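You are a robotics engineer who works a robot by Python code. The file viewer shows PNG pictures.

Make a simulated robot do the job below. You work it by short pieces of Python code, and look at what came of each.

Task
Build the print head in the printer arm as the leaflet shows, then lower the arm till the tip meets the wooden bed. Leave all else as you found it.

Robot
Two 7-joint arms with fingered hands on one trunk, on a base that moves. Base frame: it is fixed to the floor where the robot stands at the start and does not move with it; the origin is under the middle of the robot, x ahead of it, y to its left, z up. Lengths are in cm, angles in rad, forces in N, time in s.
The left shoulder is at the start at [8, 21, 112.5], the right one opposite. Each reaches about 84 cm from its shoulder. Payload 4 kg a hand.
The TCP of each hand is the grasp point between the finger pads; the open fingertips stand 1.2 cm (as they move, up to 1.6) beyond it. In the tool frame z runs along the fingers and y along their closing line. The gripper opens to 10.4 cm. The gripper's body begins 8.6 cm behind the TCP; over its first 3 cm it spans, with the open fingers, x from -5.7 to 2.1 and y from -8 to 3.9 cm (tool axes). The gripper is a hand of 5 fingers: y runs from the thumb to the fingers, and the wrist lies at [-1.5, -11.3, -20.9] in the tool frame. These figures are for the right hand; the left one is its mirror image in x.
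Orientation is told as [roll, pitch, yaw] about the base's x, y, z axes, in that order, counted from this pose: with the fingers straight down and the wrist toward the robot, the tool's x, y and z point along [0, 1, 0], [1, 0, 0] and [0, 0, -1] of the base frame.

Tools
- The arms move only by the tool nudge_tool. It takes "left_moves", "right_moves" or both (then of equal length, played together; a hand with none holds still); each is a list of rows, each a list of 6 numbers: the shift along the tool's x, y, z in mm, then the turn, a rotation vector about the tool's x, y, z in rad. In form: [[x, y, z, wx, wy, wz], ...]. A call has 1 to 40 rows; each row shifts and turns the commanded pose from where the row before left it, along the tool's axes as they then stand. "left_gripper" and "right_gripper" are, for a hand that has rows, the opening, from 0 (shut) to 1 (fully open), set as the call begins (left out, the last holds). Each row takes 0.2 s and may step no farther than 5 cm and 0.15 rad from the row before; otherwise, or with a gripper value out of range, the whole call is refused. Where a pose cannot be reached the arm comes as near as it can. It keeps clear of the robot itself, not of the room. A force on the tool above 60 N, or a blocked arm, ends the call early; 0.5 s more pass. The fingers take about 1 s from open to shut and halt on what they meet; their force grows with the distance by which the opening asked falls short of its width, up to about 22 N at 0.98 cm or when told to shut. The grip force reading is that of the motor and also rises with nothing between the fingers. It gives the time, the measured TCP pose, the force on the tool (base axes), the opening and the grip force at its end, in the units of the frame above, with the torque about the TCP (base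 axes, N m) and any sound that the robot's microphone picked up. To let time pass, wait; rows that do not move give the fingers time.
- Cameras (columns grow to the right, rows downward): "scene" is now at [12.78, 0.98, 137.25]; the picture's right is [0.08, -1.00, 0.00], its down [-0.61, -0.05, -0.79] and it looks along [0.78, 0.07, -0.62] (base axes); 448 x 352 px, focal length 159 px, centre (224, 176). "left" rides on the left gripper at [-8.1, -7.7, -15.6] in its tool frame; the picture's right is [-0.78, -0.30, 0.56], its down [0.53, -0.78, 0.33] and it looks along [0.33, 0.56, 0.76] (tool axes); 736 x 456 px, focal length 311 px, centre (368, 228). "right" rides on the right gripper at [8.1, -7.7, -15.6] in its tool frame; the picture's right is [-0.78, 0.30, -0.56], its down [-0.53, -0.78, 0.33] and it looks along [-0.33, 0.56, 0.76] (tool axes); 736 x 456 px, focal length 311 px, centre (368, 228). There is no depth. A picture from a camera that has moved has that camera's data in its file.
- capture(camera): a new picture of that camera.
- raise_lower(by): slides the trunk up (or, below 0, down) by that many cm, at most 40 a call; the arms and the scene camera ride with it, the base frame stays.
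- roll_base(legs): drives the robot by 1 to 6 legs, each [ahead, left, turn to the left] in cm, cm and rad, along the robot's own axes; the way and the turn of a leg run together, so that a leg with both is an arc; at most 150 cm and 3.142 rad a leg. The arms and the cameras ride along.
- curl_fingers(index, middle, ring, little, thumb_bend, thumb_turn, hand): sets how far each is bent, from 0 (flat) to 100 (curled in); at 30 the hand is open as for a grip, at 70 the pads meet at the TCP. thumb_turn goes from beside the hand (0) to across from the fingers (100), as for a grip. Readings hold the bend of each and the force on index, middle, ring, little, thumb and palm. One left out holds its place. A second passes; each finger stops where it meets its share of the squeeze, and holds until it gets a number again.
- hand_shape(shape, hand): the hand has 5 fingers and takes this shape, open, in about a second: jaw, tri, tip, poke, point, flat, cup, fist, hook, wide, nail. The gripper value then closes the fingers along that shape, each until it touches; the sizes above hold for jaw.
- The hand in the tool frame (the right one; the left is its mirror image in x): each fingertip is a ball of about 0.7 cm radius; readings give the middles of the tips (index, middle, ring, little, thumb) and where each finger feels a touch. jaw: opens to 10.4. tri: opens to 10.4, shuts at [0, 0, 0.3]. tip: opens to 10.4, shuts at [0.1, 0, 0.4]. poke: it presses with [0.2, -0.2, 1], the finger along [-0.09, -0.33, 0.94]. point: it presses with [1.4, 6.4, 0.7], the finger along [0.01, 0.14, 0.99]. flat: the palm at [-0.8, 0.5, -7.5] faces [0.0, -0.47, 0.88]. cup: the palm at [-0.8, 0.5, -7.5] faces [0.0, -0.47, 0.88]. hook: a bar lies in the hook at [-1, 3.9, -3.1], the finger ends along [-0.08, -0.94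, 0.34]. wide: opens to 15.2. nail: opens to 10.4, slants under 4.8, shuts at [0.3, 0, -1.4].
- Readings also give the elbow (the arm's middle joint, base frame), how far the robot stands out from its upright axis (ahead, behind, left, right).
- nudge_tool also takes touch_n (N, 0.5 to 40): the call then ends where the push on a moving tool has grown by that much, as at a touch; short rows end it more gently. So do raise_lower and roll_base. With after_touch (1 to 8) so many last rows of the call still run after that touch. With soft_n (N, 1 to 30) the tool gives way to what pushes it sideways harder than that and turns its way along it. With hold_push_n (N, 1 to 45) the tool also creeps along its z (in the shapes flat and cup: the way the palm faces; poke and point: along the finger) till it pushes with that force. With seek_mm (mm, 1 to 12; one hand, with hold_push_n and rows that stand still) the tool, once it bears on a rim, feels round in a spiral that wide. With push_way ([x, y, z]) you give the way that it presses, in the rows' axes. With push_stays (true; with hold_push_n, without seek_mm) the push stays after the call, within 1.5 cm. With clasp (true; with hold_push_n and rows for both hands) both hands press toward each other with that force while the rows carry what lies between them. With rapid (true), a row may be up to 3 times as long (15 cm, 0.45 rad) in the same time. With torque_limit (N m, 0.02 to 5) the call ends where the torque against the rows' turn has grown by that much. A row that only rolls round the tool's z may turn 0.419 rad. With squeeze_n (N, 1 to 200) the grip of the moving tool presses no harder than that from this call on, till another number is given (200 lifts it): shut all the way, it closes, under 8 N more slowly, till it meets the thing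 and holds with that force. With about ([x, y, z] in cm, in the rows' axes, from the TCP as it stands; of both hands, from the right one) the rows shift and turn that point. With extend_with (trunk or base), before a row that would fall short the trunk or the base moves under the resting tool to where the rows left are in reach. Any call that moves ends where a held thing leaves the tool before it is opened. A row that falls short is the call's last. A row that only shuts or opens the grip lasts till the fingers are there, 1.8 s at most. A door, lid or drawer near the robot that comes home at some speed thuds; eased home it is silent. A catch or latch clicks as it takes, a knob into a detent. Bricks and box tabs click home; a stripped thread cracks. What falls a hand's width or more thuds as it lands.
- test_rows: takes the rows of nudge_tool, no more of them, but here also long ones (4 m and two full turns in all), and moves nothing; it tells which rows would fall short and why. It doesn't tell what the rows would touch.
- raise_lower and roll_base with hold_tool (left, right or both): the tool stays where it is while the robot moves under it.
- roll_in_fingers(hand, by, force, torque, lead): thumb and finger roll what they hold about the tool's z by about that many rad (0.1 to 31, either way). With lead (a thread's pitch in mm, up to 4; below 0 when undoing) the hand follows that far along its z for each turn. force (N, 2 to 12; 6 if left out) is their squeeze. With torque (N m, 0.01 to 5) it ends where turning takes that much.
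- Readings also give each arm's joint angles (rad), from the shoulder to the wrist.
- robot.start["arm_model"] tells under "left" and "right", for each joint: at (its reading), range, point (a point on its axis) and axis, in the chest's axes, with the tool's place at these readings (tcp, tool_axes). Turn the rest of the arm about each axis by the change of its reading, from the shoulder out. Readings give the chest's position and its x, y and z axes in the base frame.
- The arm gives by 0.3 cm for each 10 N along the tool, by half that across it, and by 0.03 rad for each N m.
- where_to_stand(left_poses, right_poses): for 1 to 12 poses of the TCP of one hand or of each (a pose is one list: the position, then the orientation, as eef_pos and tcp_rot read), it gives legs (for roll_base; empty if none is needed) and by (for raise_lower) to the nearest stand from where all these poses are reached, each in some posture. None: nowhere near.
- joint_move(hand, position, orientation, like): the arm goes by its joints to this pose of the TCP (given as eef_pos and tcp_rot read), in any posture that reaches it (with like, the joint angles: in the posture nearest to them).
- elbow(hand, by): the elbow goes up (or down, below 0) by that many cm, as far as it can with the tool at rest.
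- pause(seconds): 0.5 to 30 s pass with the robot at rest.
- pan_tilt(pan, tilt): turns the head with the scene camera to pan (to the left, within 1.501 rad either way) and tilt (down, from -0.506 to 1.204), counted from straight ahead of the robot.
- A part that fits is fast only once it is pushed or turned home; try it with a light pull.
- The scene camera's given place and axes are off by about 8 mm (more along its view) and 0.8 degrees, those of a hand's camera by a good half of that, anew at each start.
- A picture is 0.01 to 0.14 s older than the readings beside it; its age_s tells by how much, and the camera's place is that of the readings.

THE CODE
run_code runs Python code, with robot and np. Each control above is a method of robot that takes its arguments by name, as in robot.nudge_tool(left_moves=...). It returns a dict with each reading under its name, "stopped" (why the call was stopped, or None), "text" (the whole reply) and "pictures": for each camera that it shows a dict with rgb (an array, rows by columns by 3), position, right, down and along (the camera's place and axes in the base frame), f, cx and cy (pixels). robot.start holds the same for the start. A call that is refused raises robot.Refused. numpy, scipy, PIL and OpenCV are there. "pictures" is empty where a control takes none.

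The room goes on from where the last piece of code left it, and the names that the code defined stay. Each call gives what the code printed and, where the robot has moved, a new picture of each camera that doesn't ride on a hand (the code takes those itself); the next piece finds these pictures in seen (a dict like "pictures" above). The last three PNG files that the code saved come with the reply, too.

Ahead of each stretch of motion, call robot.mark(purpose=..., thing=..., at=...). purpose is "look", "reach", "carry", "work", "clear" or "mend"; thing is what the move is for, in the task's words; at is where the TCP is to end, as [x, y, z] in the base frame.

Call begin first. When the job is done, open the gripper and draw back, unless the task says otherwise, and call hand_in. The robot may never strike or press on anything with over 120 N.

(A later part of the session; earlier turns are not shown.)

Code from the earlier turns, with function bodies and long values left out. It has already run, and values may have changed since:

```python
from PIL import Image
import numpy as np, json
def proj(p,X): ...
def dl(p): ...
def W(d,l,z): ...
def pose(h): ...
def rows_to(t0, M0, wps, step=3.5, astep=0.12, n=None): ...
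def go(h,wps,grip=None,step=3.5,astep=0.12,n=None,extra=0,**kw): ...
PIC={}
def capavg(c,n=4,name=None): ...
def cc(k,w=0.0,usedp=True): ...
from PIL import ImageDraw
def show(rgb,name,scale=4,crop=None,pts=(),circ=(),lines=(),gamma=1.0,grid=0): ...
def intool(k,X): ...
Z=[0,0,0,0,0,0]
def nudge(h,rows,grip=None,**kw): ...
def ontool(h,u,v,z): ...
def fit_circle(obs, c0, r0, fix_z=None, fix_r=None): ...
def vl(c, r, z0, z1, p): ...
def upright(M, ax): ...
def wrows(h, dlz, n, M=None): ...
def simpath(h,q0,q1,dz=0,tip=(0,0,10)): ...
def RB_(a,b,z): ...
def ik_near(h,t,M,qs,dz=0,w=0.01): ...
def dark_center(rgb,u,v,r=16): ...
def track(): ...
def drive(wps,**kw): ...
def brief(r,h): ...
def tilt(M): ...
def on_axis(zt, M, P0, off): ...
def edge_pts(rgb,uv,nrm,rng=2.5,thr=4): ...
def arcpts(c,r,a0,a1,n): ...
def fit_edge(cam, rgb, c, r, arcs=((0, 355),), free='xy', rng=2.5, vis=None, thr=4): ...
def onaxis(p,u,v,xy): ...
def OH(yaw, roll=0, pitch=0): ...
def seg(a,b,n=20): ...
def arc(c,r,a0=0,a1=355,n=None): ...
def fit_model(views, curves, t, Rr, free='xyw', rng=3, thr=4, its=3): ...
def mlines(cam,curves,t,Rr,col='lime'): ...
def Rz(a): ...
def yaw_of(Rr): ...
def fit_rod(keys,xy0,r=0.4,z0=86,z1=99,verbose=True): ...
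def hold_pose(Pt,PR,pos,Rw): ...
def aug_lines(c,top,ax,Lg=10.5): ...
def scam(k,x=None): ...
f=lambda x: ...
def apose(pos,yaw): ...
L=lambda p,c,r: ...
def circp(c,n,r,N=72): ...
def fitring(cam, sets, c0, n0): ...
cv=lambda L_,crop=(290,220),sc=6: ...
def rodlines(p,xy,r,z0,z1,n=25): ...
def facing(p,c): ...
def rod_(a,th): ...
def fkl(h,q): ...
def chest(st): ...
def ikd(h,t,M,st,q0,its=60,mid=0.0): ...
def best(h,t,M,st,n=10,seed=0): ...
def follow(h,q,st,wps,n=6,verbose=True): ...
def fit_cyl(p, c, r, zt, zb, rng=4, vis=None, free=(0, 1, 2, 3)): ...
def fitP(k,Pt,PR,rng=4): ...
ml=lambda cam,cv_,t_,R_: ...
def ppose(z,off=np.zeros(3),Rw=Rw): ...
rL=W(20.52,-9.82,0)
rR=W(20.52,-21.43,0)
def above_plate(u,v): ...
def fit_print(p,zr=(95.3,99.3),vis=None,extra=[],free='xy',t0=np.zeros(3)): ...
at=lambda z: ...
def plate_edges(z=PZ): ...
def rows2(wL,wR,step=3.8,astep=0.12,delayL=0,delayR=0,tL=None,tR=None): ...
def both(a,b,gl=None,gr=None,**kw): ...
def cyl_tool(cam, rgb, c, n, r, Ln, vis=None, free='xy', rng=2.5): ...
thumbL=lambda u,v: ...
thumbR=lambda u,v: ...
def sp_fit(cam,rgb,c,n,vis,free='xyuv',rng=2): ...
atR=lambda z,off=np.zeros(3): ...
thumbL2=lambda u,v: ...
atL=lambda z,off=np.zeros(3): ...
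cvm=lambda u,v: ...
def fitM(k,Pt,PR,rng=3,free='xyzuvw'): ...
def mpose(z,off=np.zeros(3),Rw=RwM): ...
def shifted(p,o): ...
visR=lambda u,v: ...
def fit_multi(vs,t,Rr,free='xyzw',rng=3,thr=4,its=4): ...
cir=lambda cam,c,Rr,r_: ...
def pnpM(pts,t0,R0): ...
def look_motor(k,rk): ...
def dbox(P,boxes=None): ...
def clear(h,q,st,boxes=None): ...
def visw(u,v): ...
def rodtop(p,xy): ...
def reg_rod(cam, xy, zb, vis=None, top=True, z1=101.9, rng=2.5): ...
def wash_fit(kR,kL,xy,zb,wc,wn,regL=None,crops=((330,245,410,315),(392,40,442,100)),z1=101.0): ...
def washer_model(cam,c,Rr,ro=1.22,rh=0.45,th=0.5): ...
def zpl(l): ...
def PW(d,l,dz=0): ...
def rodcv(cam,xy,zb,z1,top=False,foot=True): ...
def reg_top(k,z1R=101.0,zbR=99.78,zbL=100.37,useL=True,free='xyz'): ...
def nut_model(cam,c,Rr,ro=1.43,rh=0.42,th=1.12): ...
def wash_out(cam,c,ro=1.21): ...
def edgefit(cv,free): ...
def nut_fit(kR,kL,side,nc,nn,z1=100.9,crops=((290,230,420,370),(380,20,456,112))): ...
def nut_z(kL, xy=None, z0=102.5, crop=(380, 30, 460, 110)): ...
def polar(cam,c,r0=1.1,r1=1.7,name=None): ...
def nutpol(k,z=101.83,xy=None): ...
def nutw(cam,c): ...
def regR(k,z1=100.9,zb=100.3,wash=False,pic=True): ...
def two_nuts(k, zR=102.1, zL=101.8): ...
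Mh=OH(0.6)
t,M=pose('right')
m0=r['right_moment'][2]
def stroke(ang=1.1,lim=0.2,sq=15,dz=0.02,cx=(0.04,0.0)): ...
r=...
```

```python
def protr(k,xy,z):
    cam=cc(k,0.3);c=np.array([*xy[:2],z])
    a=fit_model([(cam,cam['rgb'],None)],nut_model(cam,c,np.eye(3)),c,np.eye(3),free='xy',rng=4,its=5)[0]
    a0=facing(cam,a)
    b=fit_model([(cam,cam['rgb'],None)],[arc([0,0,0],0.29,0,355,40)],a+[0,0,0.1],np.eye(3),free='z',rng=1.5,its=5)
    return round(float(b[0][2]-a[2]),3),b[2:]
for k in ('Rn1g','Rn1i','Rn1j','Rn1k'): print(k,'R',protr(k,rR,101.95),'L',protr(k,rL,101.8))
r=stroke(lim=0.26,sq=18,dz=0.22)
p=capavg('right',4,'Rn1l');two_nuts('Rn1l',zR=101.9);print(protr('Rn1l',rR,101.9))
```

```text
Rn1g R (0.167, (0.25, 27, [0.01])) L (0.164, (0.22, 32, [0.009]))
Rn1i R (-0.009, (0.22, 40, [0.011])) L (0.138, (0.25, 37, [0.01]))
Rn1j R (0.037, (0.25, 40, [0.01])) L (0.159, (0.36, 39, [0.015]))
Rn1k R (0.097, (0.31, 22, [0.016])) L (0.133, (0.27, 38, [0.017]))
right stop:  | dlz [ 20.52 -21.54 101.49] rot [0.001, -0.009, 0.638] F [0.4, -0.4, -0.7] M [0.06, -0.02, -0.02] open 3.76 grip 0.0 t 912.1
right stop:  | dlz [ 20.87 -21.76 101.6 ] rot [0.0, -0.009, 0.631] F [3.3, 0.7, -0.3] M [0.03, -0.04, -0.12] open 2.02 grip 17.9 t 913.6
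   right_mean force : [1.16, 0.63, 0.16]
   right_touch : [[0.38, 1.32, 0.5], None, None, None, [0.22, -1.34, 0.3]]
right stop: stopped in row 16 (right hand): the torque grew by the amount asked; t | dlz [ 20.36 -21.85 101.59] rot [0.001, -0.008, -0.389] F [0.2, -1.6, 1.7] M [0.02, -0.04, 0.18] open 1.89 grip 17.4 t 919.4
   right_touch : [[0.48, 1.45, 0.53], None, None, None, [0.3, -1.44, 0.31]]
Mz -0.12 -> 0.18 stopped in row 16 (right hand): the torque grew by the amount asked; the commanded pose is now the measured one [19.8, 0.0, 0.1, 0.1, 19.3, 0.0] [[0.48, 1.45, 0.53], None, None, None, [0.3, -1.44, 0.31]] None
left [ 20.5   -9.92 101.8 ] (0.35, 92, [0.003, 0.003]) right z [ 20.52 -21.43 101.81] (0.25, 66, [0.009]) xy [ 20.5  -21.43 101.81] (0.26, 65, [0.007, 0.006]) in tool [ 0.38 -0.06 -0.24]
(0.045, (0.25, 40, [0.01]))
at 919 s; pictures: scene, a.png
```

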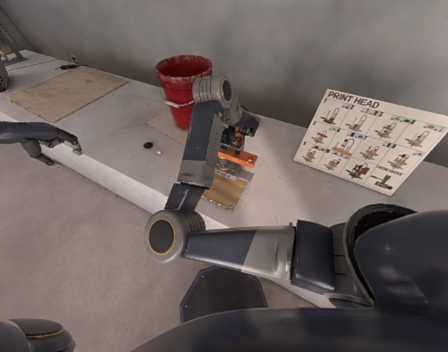

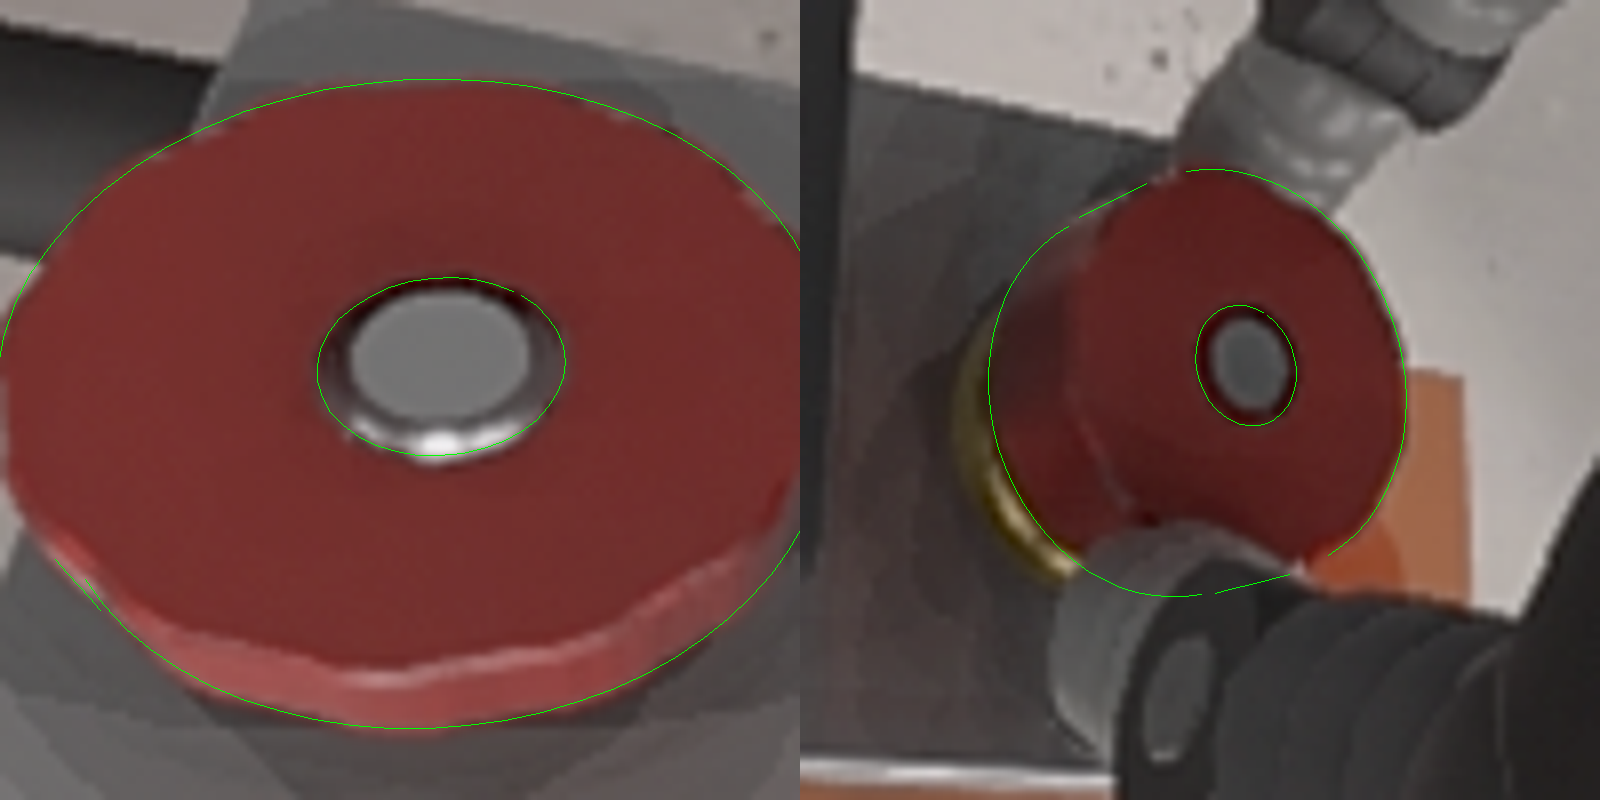

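```python
r=nudge('right',[[0,0,0,0,0,0.045]]*6,torque_limit=0.12,about=[0.36,-0.05,0])
print(r['stopped'],r['right_finger forces'],r.get('right_touch'),r.get('sound'))
p=capavg('right',4,'Rn1m');print(protr('Rn1m',rR,101.9))
ks=['Rn1i','Rn1j','Rn1k','Rn1l','Rn1m']
show(np.vstack([np.vstack([nutpol(k,101.9,rR),np.zeros((4,720,3))]) for k in ks]).clip(0,255),'a.png',2,gamma=0.5)
```

```text
right stop:  | dlz [ 20.28 -21.67 101.52] rot [0.006, -0.007, -0.649] F [-0.1, -2.5, 1.8] M [0.02, -0.03, 0.25] open 1.89 grip 18.1 t 920.9
   right_touch : [[0.48, 1.47, 0.47], None, None, None, [0.16, -1.46, 0.33]]
None [19.9, 0.0, 0.0, 0.0, 20.5, 0.0] [[0.48, 1.47, 0.47], None, None, None, [0.16, -1.46, 0.33]] None
(0.041, (0.25, 36, [0.01]))
at 921 s; pictures: scene, a.png
```

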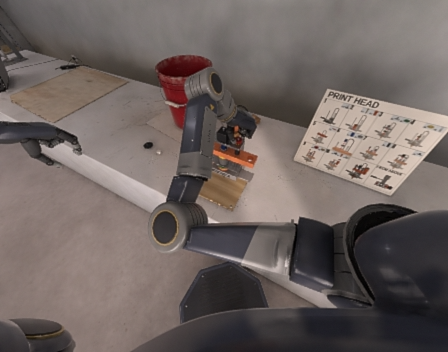

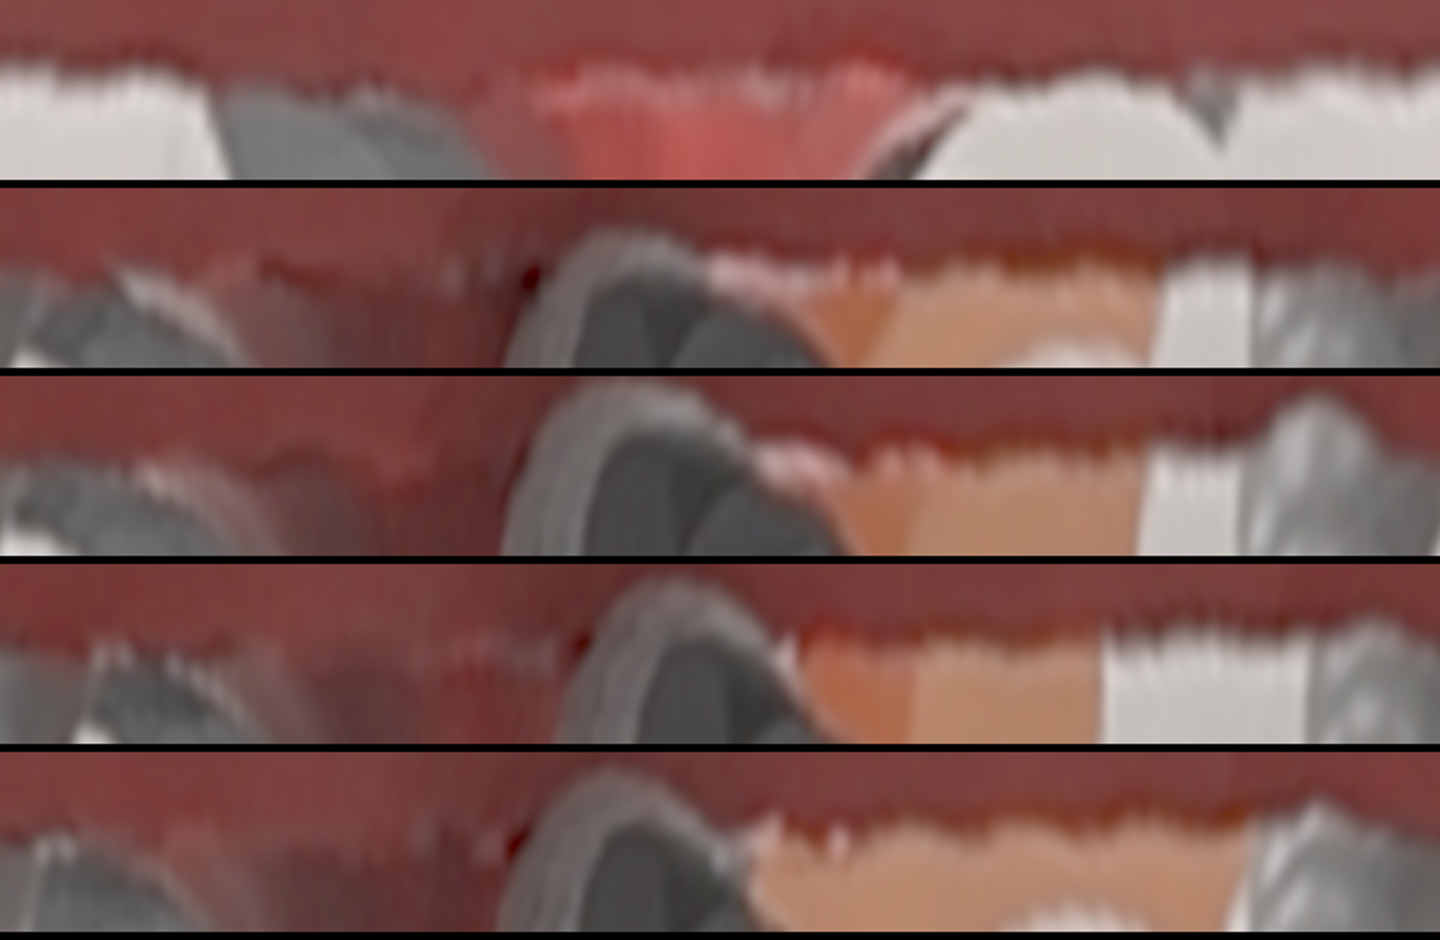

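```python
t,M=pose('right');Mh=OH(0.5)
cam=cc('Rn1m',0.3);c=W(20.52,-21.43,101.9);a=fit_model([(cam,cam['rgb'],None)],nut_model(cam,c,np.eye(3)),c,np.eye(3),free='xy',rng=4,its=5)[0]
it=intool('Rn1m',a);print(it.round(2),dl(t+M@it))
tg=np.array([*(t+M@it)[:2],101.48])-Mh@np.array([0.04,0,0])
rows=[Z]+rows_to(t,M,[(tg,Mh)],3,0.14)
r=nudge('right',rows,grip=0.37)
p=capavg('right',4,'Rn1n');two_nuts('Rn1n',zR=101.9);print(protr('Rn1n',rR,101.9),protr('Rn1n',rL,101.8))
```

```text
[ 0.43 -0.12 -0.38] [ 20.44 -21.26 101.91]
right stop:  | dlz [ 20.52 -21.36 101.55] rot [0.008, 0.006, 0.488] F [0.5, -0.3, 0.4] M [-0.01, 0.03, -0.03] open 3.94 grip 0.0 t 924.7
left [ 20.57  -9.85 101.8 ] (0.25, 89, [0.005, 0.005]) right z [ 20.52 -21.43 101.82] (0.53, 81, [0.009]) xy [ 20.56 -21.4  101.82] (0.25, 71, [0.006, 0.005]) in tool [-0.03 -0.03 -0.27]
(0.066, (0.25, 36, [0.01])) (0.145, (0.25, 34, [0.009]))
at 925 s; pictures: scene, a.png
```

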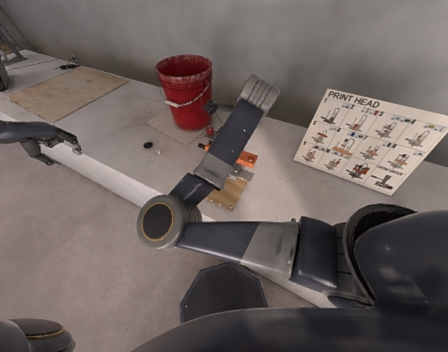

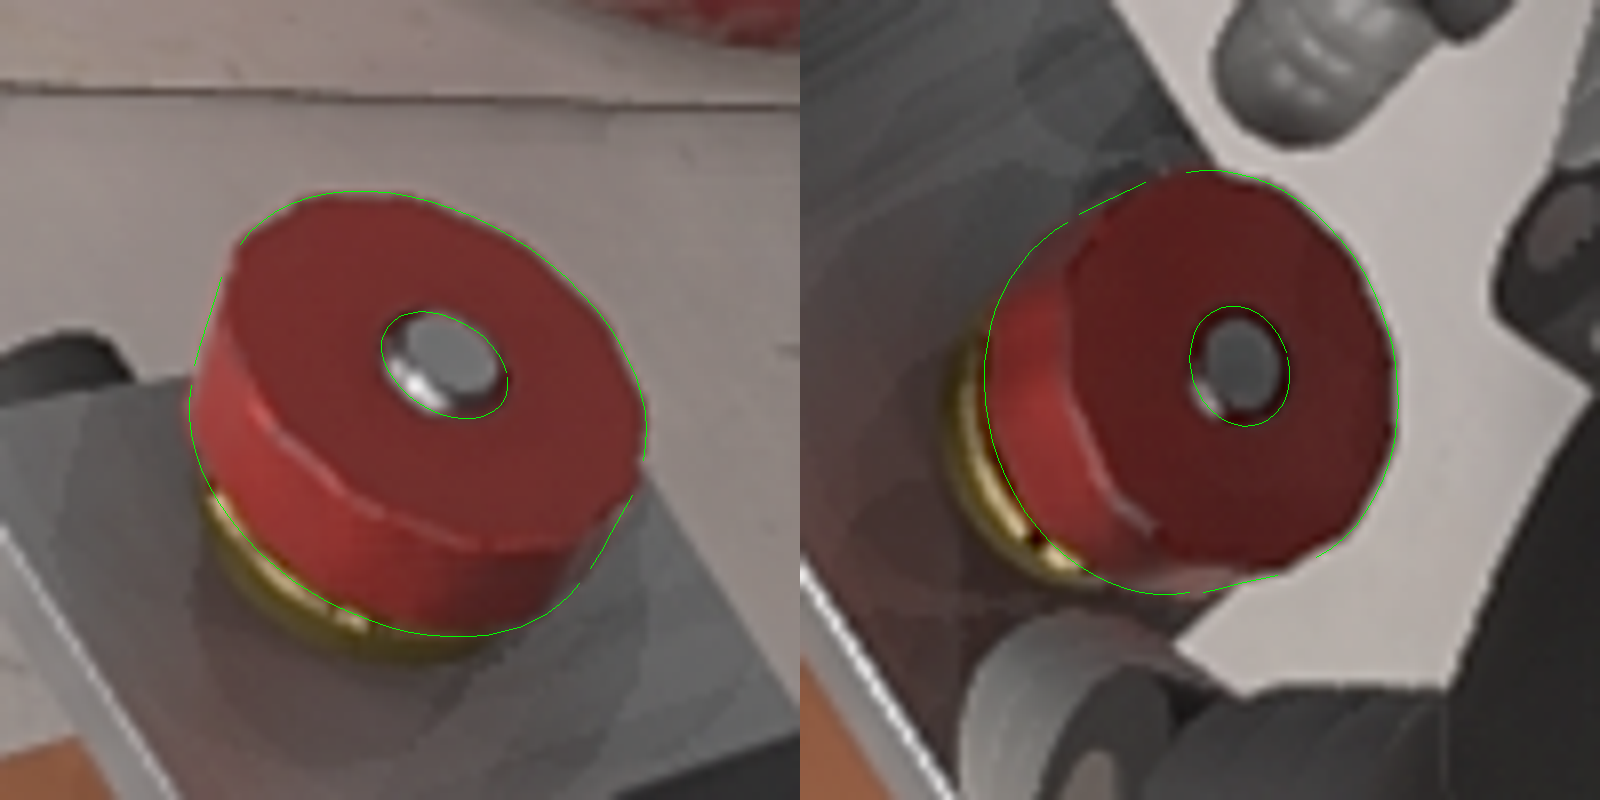

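```python
r=nudge('right',[[0,0,1.0,0,0,0]],grip=0,squeeze_n=16);m0=r['right_moment'][2]
print(r['right_finger forces'],r.get('right_touch'))
r=nudge('right',[[0,0,0,0,0,0.05]]*21,torque_limit=float(np.clip(0.30-m0,0.24,0.38)))
print('Mz',m0,'->',r['right_moment'][2],r['stopped'],r['right_finger forces'],r.get('right_touch'),r.get('sound'))
p=capavg('right',4,'Rn1o');print(protr('Rn1o',rR,101.9))
ks=['Rn1m','Rn1n','Rn1o']
show(np.vstack([np.vstack([nutpol(k,101.9,rR),np.zeros((4,720,3))]) for k in ks]).clip(0,255),'a.png',2,gamma=0.5)
```

```text
right stop:  | dlz [ 20.53 -21.26 101.3 ] rot [0.009, 0.005, 0.487] F [1.1, 0.1, 0.7] M [0.01, 0.0, 0.0] open 2.07 grip 16.0 t 926.9
   right_touch : [[0.02, 1.33, 0.35], None, None, None, [0.0, -1.39, 0.29]]
[16.4, 0.0, 0.0, 0.1, 15.6, 0.1] [[0.02, 1.33, 0.35], None, None, None, [0.0, -1.39, 0.29]]
right stop: stopped in row 19 (right hand): the torque grew by the amount asked; t | dlz [ 20.64 -21.39 101.36] rot [0.001, 0.002, -0.365] F [0.7, -2.4, 0.6] M [0.01, -0.01, 0.3] open 1.94 grip 16.0 t 932.7
   right_touch : [[-0.01, 1.36, 0.4], None, None, None, [0.1, -1.44, 0.39]]
Mz 0.0 -> 0.3 stopped in row 19 (right hand): the torque grew by the amount asked; the commanded pose is now the measured one [17.9, 0.0, 0.0, 0.1, 18.0, 0.0] [[-0.01, 1.36, 0.4], None, None, None, [0.1, -1.44, 0.39]] None
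(0.067, (0.25, 36, [0.01]))
at 933 s; pictures: scene, a.png
```

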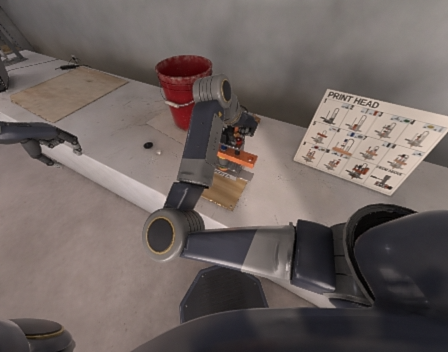

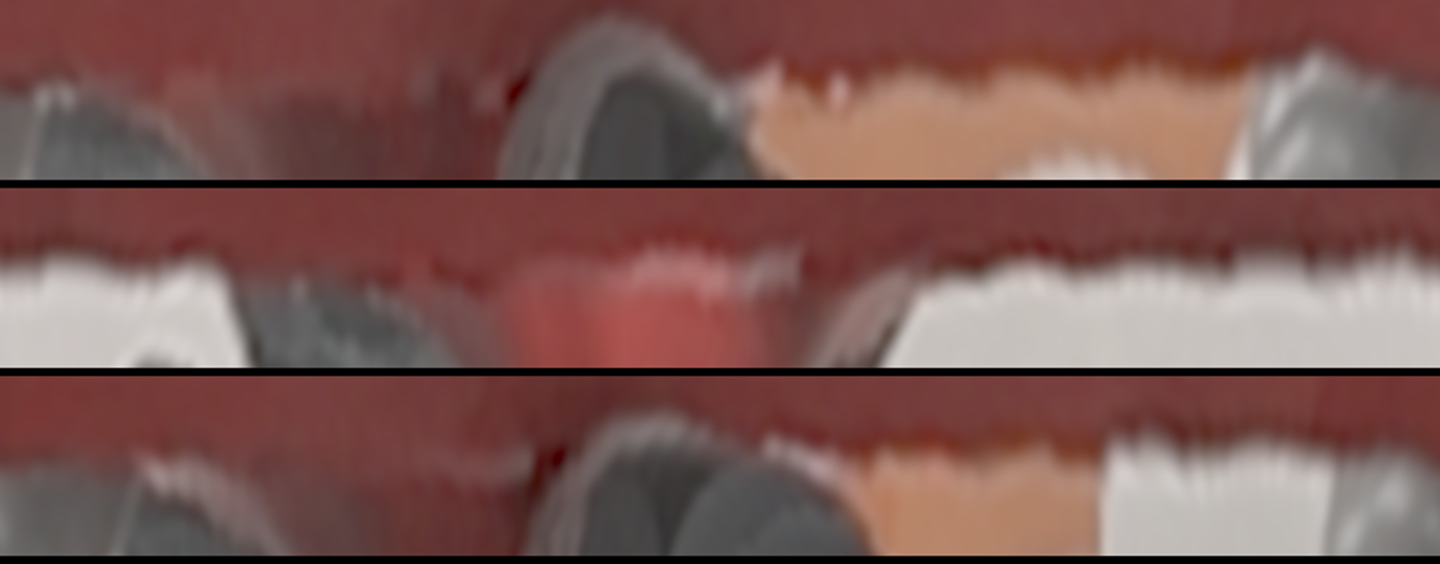

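```python
robot.mark(purpose='clear',thing='red thumb nut',at=[float(x) for x in W(20.6,-21.4,107)])
r=nudge('right',[Z,Z]+wrows('right',[0,0,5.5],3),grip=0.40)
p=capavg('right',4,'Rn1p');show(p['rgb'],'a.png',2.2,None,gamma=0.7)
im=Image.new('RGB',(1600,800))
im.paste(show(PIC['Rn1h']['rgb'],None,12,(300,45,365,110),gamma=0.6),(0,0))
im.paste(show(PIC['Ln2l']['rgb'],None,10,(310,385,390,456),gamma=0.6),(800,0));im.save('b.png')
print([k for k in PIC.keys()])
```

```text
right stop:  | dlz [ 20.56 -21.45 106.85] rot [0.0, 0.004, -0.372] F [0.3, 0.6, -0.3] M [-0.02, 0.0, 0.0] open 4.12 grip 0.1 t 935.0
['S', 'S2', 'L', 'R', 'RA', 'LA', 'SA', 'RB', 'SB', 'SD', 'RC', 'SC', 'SE', 'RE', 'SF', 'RF', 'LF', 'SG', 'RG', 'LG', 'LH', 'SH', 'LI', 'LJ', 'LK0', 'RK0', 'LK1', 'RK1', 'LK2', 'RK2', 'LK3', 'RK3', 'RW1', 'RW2', 'RW3', 'RW4', 'RW5', 'RW6', 'RW7', 'RW8', 'RG1', 'RG2', 'RG3', 'RG4', 'RG5', 'RN1', 'LN1', 'RN2', 'RN3', 'RN4', 'RN5', 'RN6', 'RN7', 'RN8', 'LU1', 'LU2', 'LU3', 'LU4', 'RT1', 'RP0', 'LP0', 'RP1', 'LP1', 'SP1', 'RP2', 'RP3', 'RP4', 'RP5', 'RQ1', 'RQ2', 'RQ3', 'RQ4', 'RQ5', 'RQ6', 'RH1', 'RH2', 'RH3', 'RH4', 'RH5', 'LH5', 'RH6', 'RH7', 'RH8', 'LV0', 'LA10', 'S_A10', 'LA11', 'S_A11', 'LA12', 'LA13', 'LY0', 'LY1', 'LY2', 'LY3', 'LY4', 'LY5', 'LY6', 'LY7', 'LY8', 'LY9', 'LY10', 'LY11', 'LY12', 'LY13', 'LY14', 'LY15', 'LY16', 'LC0', 'LC1', 'LC2', 'RO0', 'RO1', 'RO2', 'RO3', 'RO4', 'RO5', 'RO6', 'RO7', 'RO8', 'RB0', 'RB1', 'RB2', 'RB3', 'RB4', 'RB5', 'LC3', 'RB6', 'LC4', 'RS0', 'LC5', 'S_C5', 'LC6', 'LC7', 'LS0', 'RS1', 'LS1', 'RS2', 'RS3', 'LS2', 'RM0', 'LS3', 'RM1', 'RM2', 'LM0', 'RM3', 'LM1', 'RM4', 'LM2', 'RM5', 'LM3', 'RM6', 'LM4', 'RM7', 'RM8', 'LM5', 'LM6', 'LM7', 'RM9', 'S_M9', 'S_M10', 'RX0', 'RX1', 'Rw2c', 'Sx', 'Rw2d', 'Rw2e', 'Rw2f', 'Lw2f', 'Rw2g', 'Lw2g', 'Rw2h',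 'Lw2h', 'Rw2i', 'Lw2i', 'Rw2j', 'Lw2j', 'Rw1a', 'Rw1b', 'Rw1c', 'Rw1d', 'Rw1e', 'Rw1f', 'Rw1g', 'Rw1h', 'Rn2a', 'Rn2b', 'Rn2c', 'Rn2d', 'Ln2d', 'Rn2e', 'Ln2e', 'Rn2f', 'Ln2f', 'Rn2g', 'Ln2g', 'Rn2h', 'Ln2h', 'Rn2i', 'Ln2i', 'Rn2j', 'Ln2j', 'Ln2k', 'Rn2l', 'Ln2l', 'Rn2m', 'Ln2m', 'Rn2n', 'Ln2n', 'Rn1a', 'Rn1b', 'Rn1c', 'Rn1d', 'Rn1e', 'Rn1f', 'Rn1g', 'Rn1h', 'Rn1i', 'Rn1j', 'Rn1k', 'Rn1l', 'Rn1m', 'Rn1n', 'Rn1o', 'Rn1p']
at 935 s; pictures: scene, a.png, b.png
```

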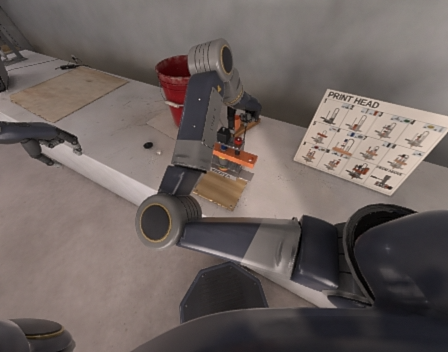

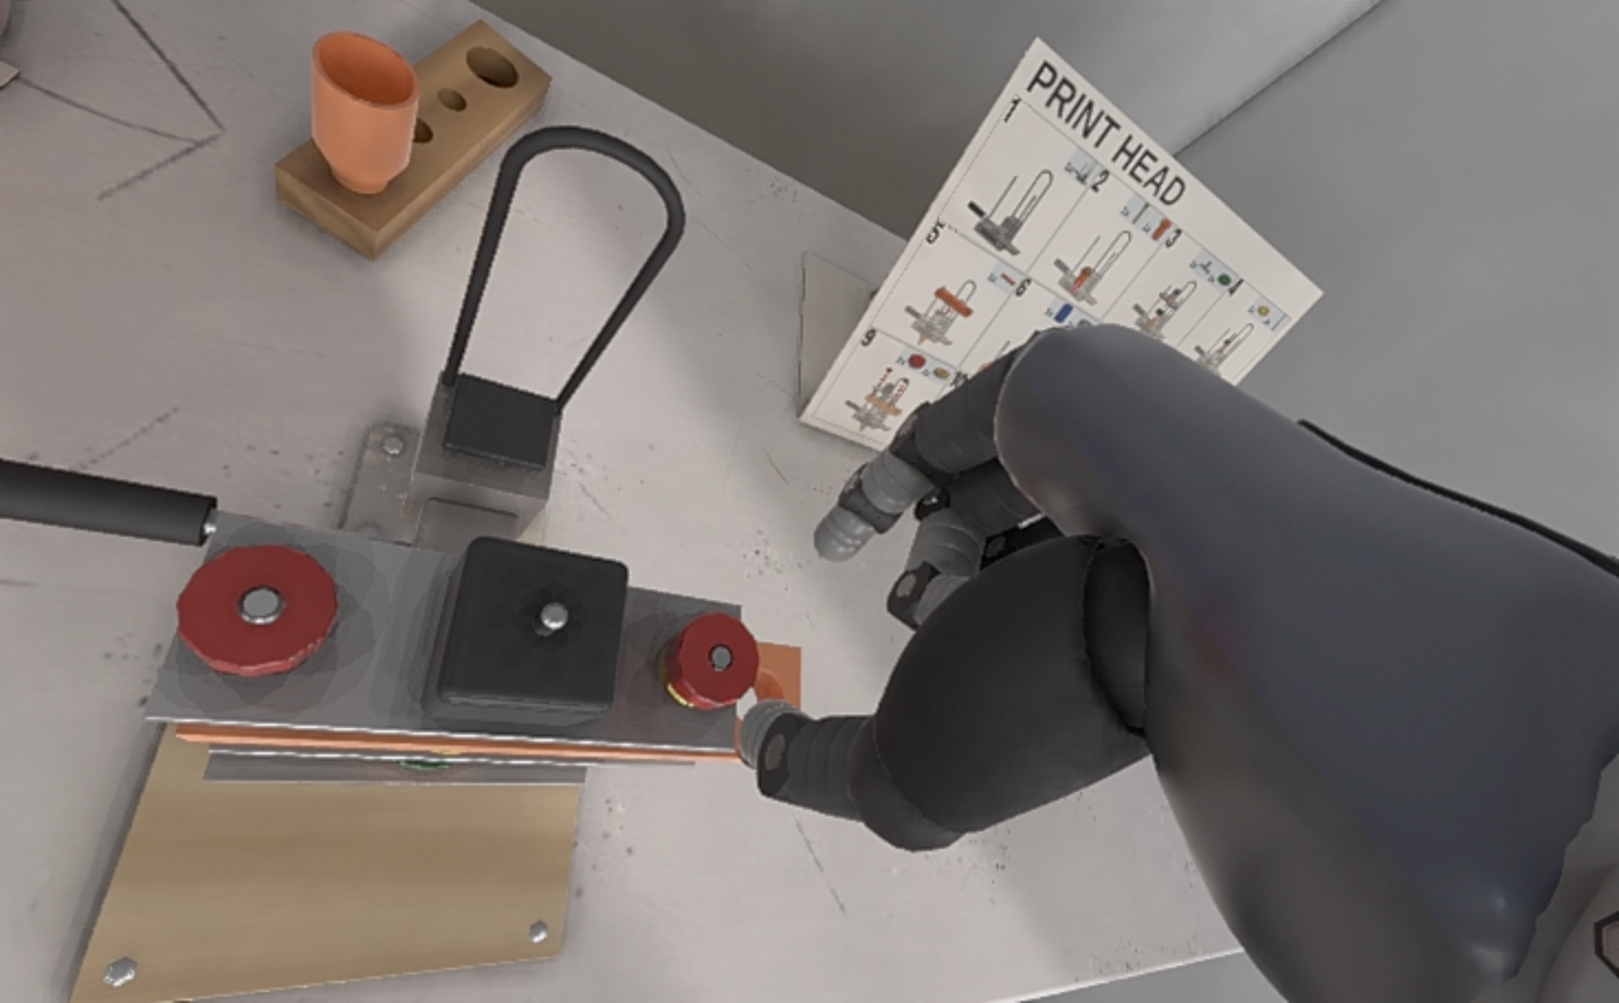

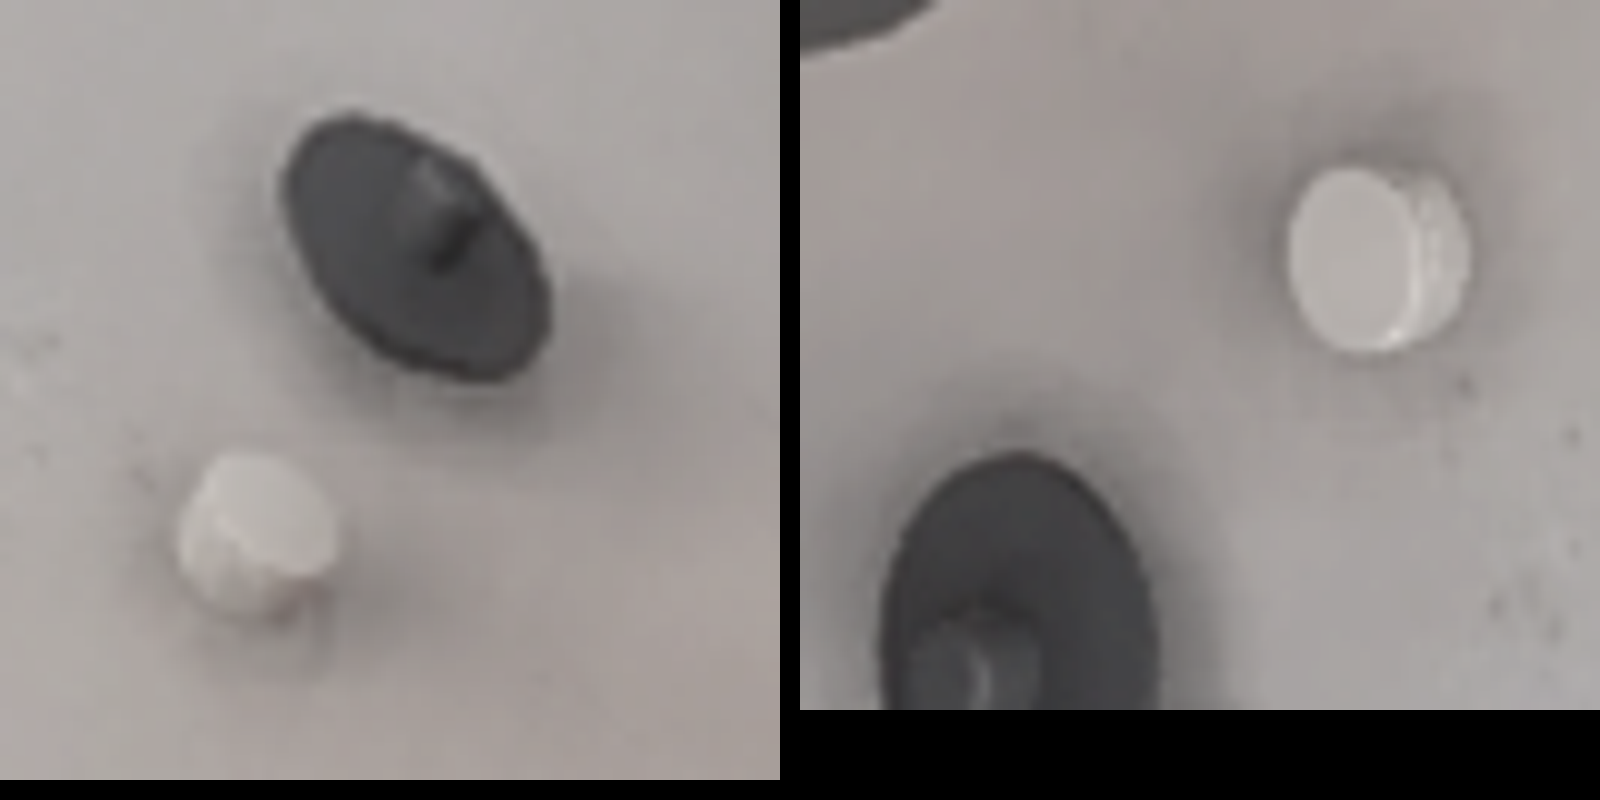

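```python
P10=W(54,-63,76);cand=[]
for k,p in PIC.items():
    if k[0] in 'LR':
        try: cam=cc(k,0.3)
        except Exception as e: continue
        v=P10-cam['position'];dep=v@cam['along']
        if dep>5:
            u=proj(cam,P10[None])[0]
            if 20<u[0]<716 and 20<u[1]<436: cand.append((round(np.linalg.norm(v)),k,u.round()))
print(sorted(cand,key=lambda a:a[0])[:25])
```

```text
[(19, 'RS1', array([343.,  91.])), (22, 'RS0', array([311., 141.])), (37, 'RW6', array([659., 351.])), (37, 'RW7', array([639., 351.])), (37, 'RX1', array([705., 388.])), (37, 'Rw2c', array([705., 388.])), (37, 'Rw2d', array([708., 388.])), (38, 'RA', array([268., 283.])), (38, 'RX0', array([664., 384.])), (38, 'Rw2e', array([656., 386.])), (39, 'Rw1a', array([698., 435.])), (40, 'Rw1c', array([677., 429.])), (41, 'RQ2', array([651., 382.])), (41, 'RQ3', array([622., 379.])), (43, 'RW3', array([674., 265.])), (44, 'RW2', array([658., 267.])), (44, 'RW4', array([636., 272.])), (44, 'RQ1', array([540., 364.])), (47, 'RG5', array([347.,  67.])), (48, 'RW1', array([555., 280.])), (70, 'RC', array([364., 193.])), (70, 'LU2', array([151., 188.])), (72, 'LU1', array([179., 200.])), (73, 'LU3', array([188., 204.])), (73, 'RP3', array([571., 263.]))]
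at 935 s; pictures: none, as the robot has not moved
```

```python
show(PIC['RS0']['rgb'],'a.png',2.2,None,gamma=0.9)
show(PIC['RA']['rgb'],'b.png',4,(170,180,520,400),gamma=1.0)
```

```text
at 935 s; pictures: a.png, b.png
```

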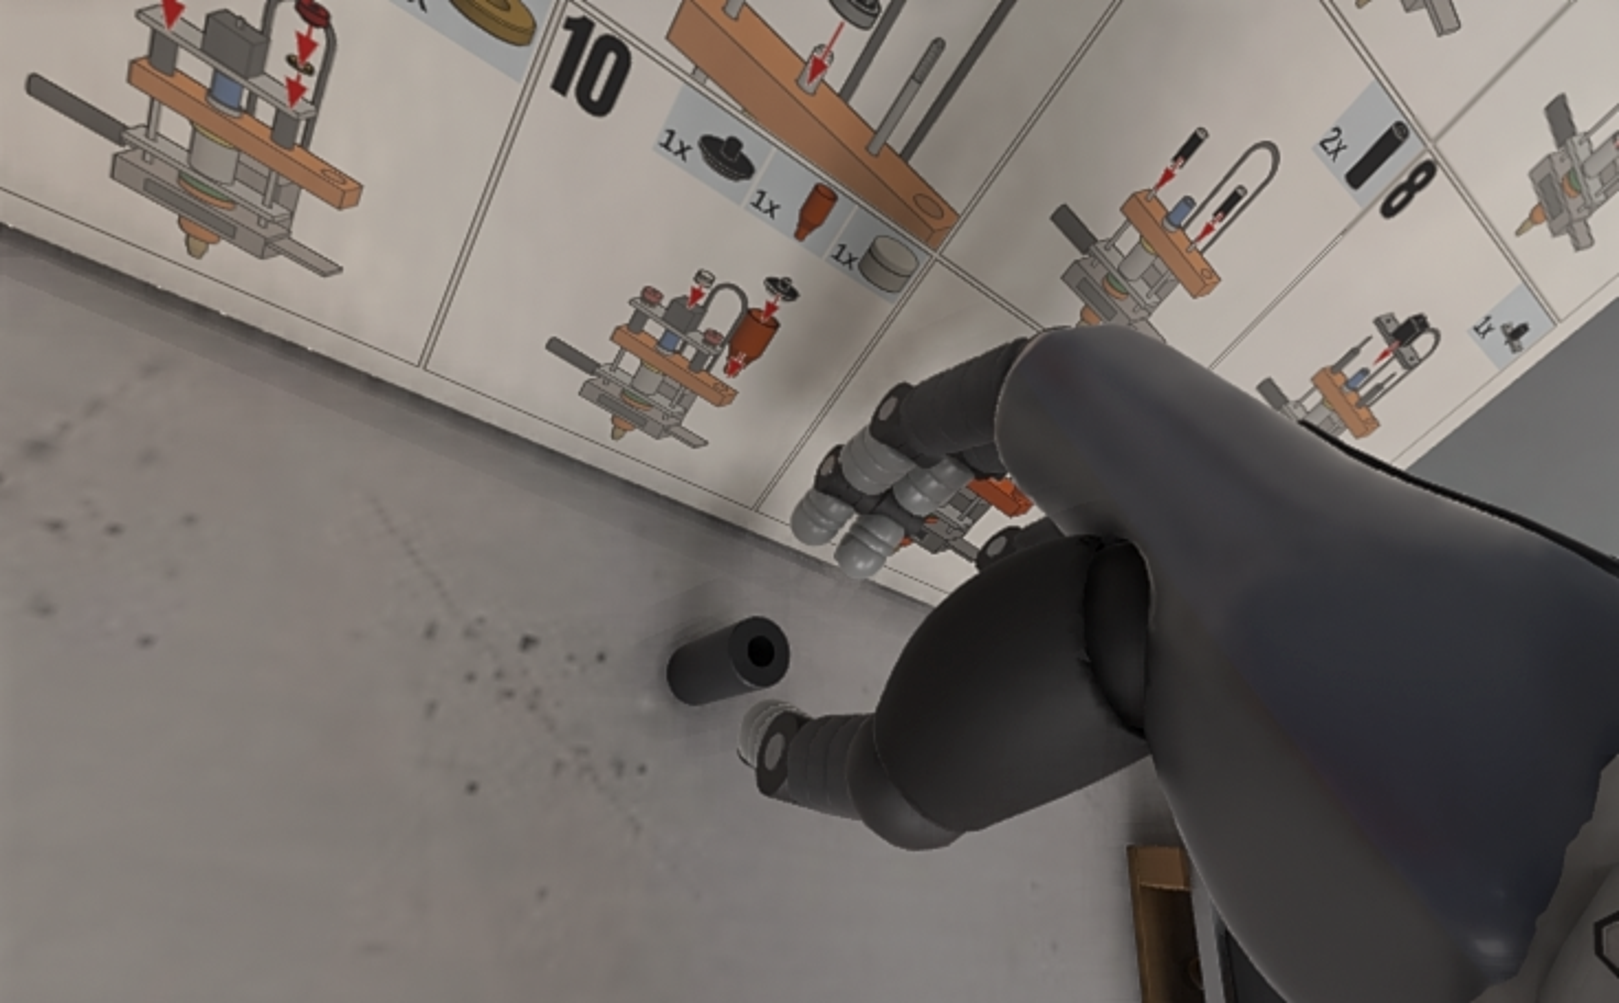

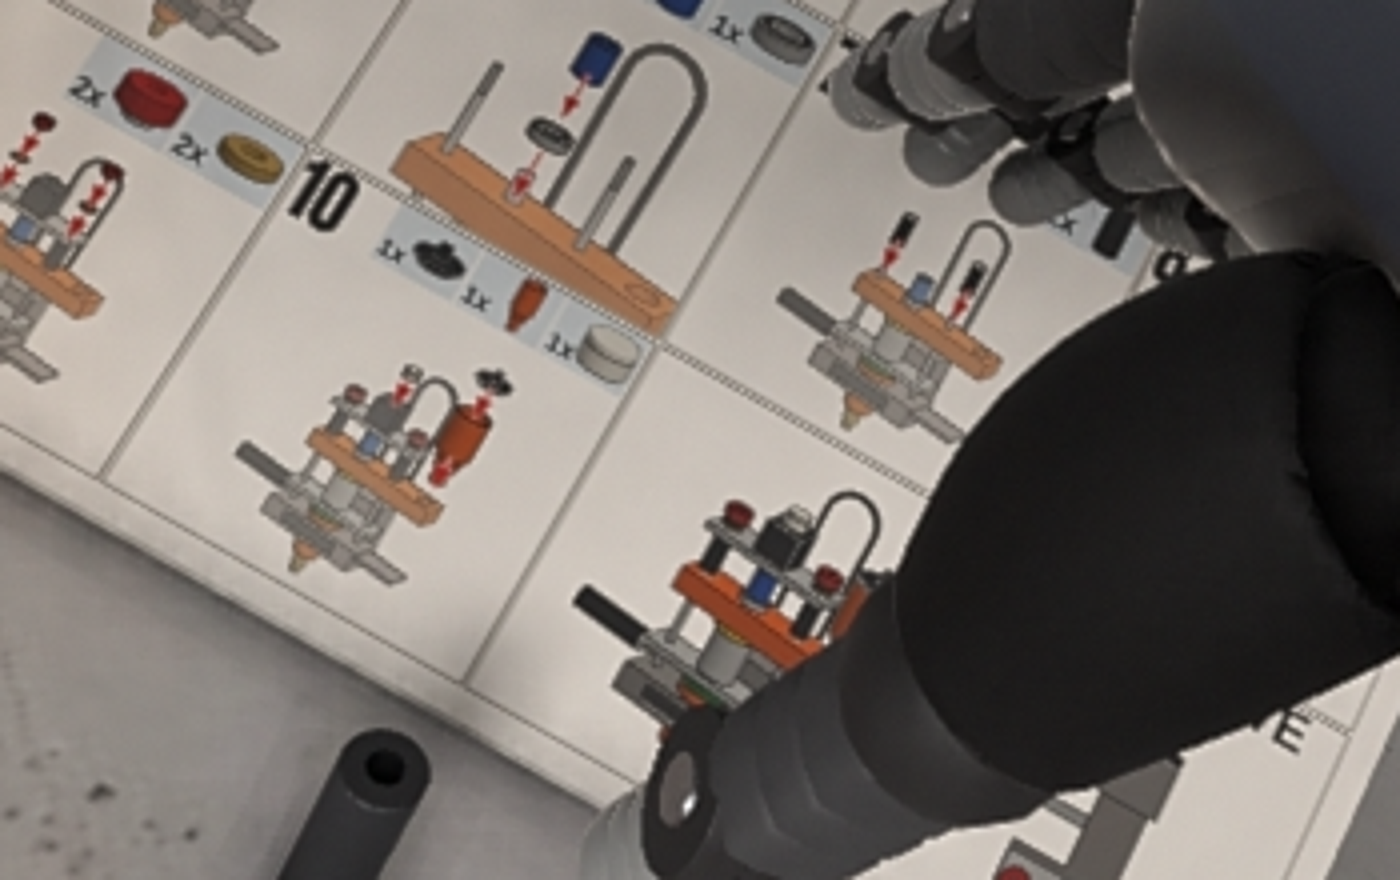

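```python
def views(X,mx=60,mg=25):
    o=[]
    for k,p in PIC.items():
        if k[0] in 'LR':
            try: cam=cc(k,0.3)
            except Exception as e: continue
            v=X-cam['position'];dep=v@cam['along']
            if dep>5 and np.linalg.norm(v)<mx:
                u=proj(cam,X[None])[0]
                if mg<u[0]<736-mg and mg<u[1]<456-mg: o.append((round(np.linalg.norm(v)),k,u.round().tolist(),round(np.degrees(np.arcsin(-v[2]/np.linalg.norm(v))))))
    return sorted(o,key=lambda a:a[0])
vs=views(W(22.5,38.5,71),70,12);print(vs)
def tiles(ks,X,half=4.5,n=400,cols=4,lines=None,gamma=0.6):
    im=Image.new('RGB',(n*cols,n*((len(ks)+cols-1)//cols)))
    for i,k in enumerate(ks):
        cam=cc(k,0.3);u=proj(cam,X[None])[0];h=int(half*cam['f']/((X-cam['position'])@cam['along']))+1
        a=show(cam['rgb'],None,n/(2*h),(int(u[0])-h,int(u[1])-h,int(u[0])+h,int(u[1])+h),gamma=gamma,lines=lines(cam) if lines else ())
        ImageDraw.Draw(a).text((3,3),k,fill='yellow');im.paste(a,(n*(i%cols),n*(i//cols)))
    return im
tiles([v[1] for v in vs[:12]],W(22.5,38.5,71)).save('a.png')
vh=views(W(57.6,-4.84,78),50,30);print(vh)
```

```text
[(30, 'LC1', [213.0, 408.0], 33), (31, 'LC2', [241.0, 402.0], 37), (32, 'LS1', [290.0, 156.0], 31), (33, 'LC0', [251.0, 401.0], 38), (35, 'LS0', [321.0, 177.0], 38), (57, 'LC3', [291.0, 273.0], 40), (60, 'L', [349.0, 374.0], 53), (64, 'Rw2i', [29.0, 29.0], 43), (65, 'LA', [315.0, 385.0], 48), (65, 'Rw2g', [35.0, 41.0], 44), (65, 'Rw2h', [31.0, 41.0], 44), (66, 'Rw2f', [34.0, 43.0], 44), (67, 'Rw2j', [36.0, 49.0], 45), (69, 'LH5', [365.0, 291.0], 54), (69, 'LV0', [365.0, 292.0], 54), (69, 'LA10', [365.0, 292.0], 54)]
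[(21, 'LU2', [435.0, 207.0], 57), (25, 'LU1', [458.0, 236.0], 64), (27, 'RN2', [467.0, 319.0], 39), (27, 'LU3', [468.0, 241.0], 66), (31, 'RN7', [556.0, 323.0], 26), (32, 'RN1', [406.0, 315.0], 49), (32, 'RN6', [510.0, 324.0], 31), (33, 'RN3', [401.0, 329.0], 50), (33, 'RN5', [510.0, 324.0], 31), (35, 'RN8', [471.0, 332.0], 39), (37, 'RN4', [444.0, 332.0], 42), (44, 'Rn2b', [571.0, 68.0], 10), (45, 'Rn2a', [548.0, 85.0], 13), (45, 'Rn2c', [546.0, 80.0], 13)]
at 935 s; pictures: a.png
```

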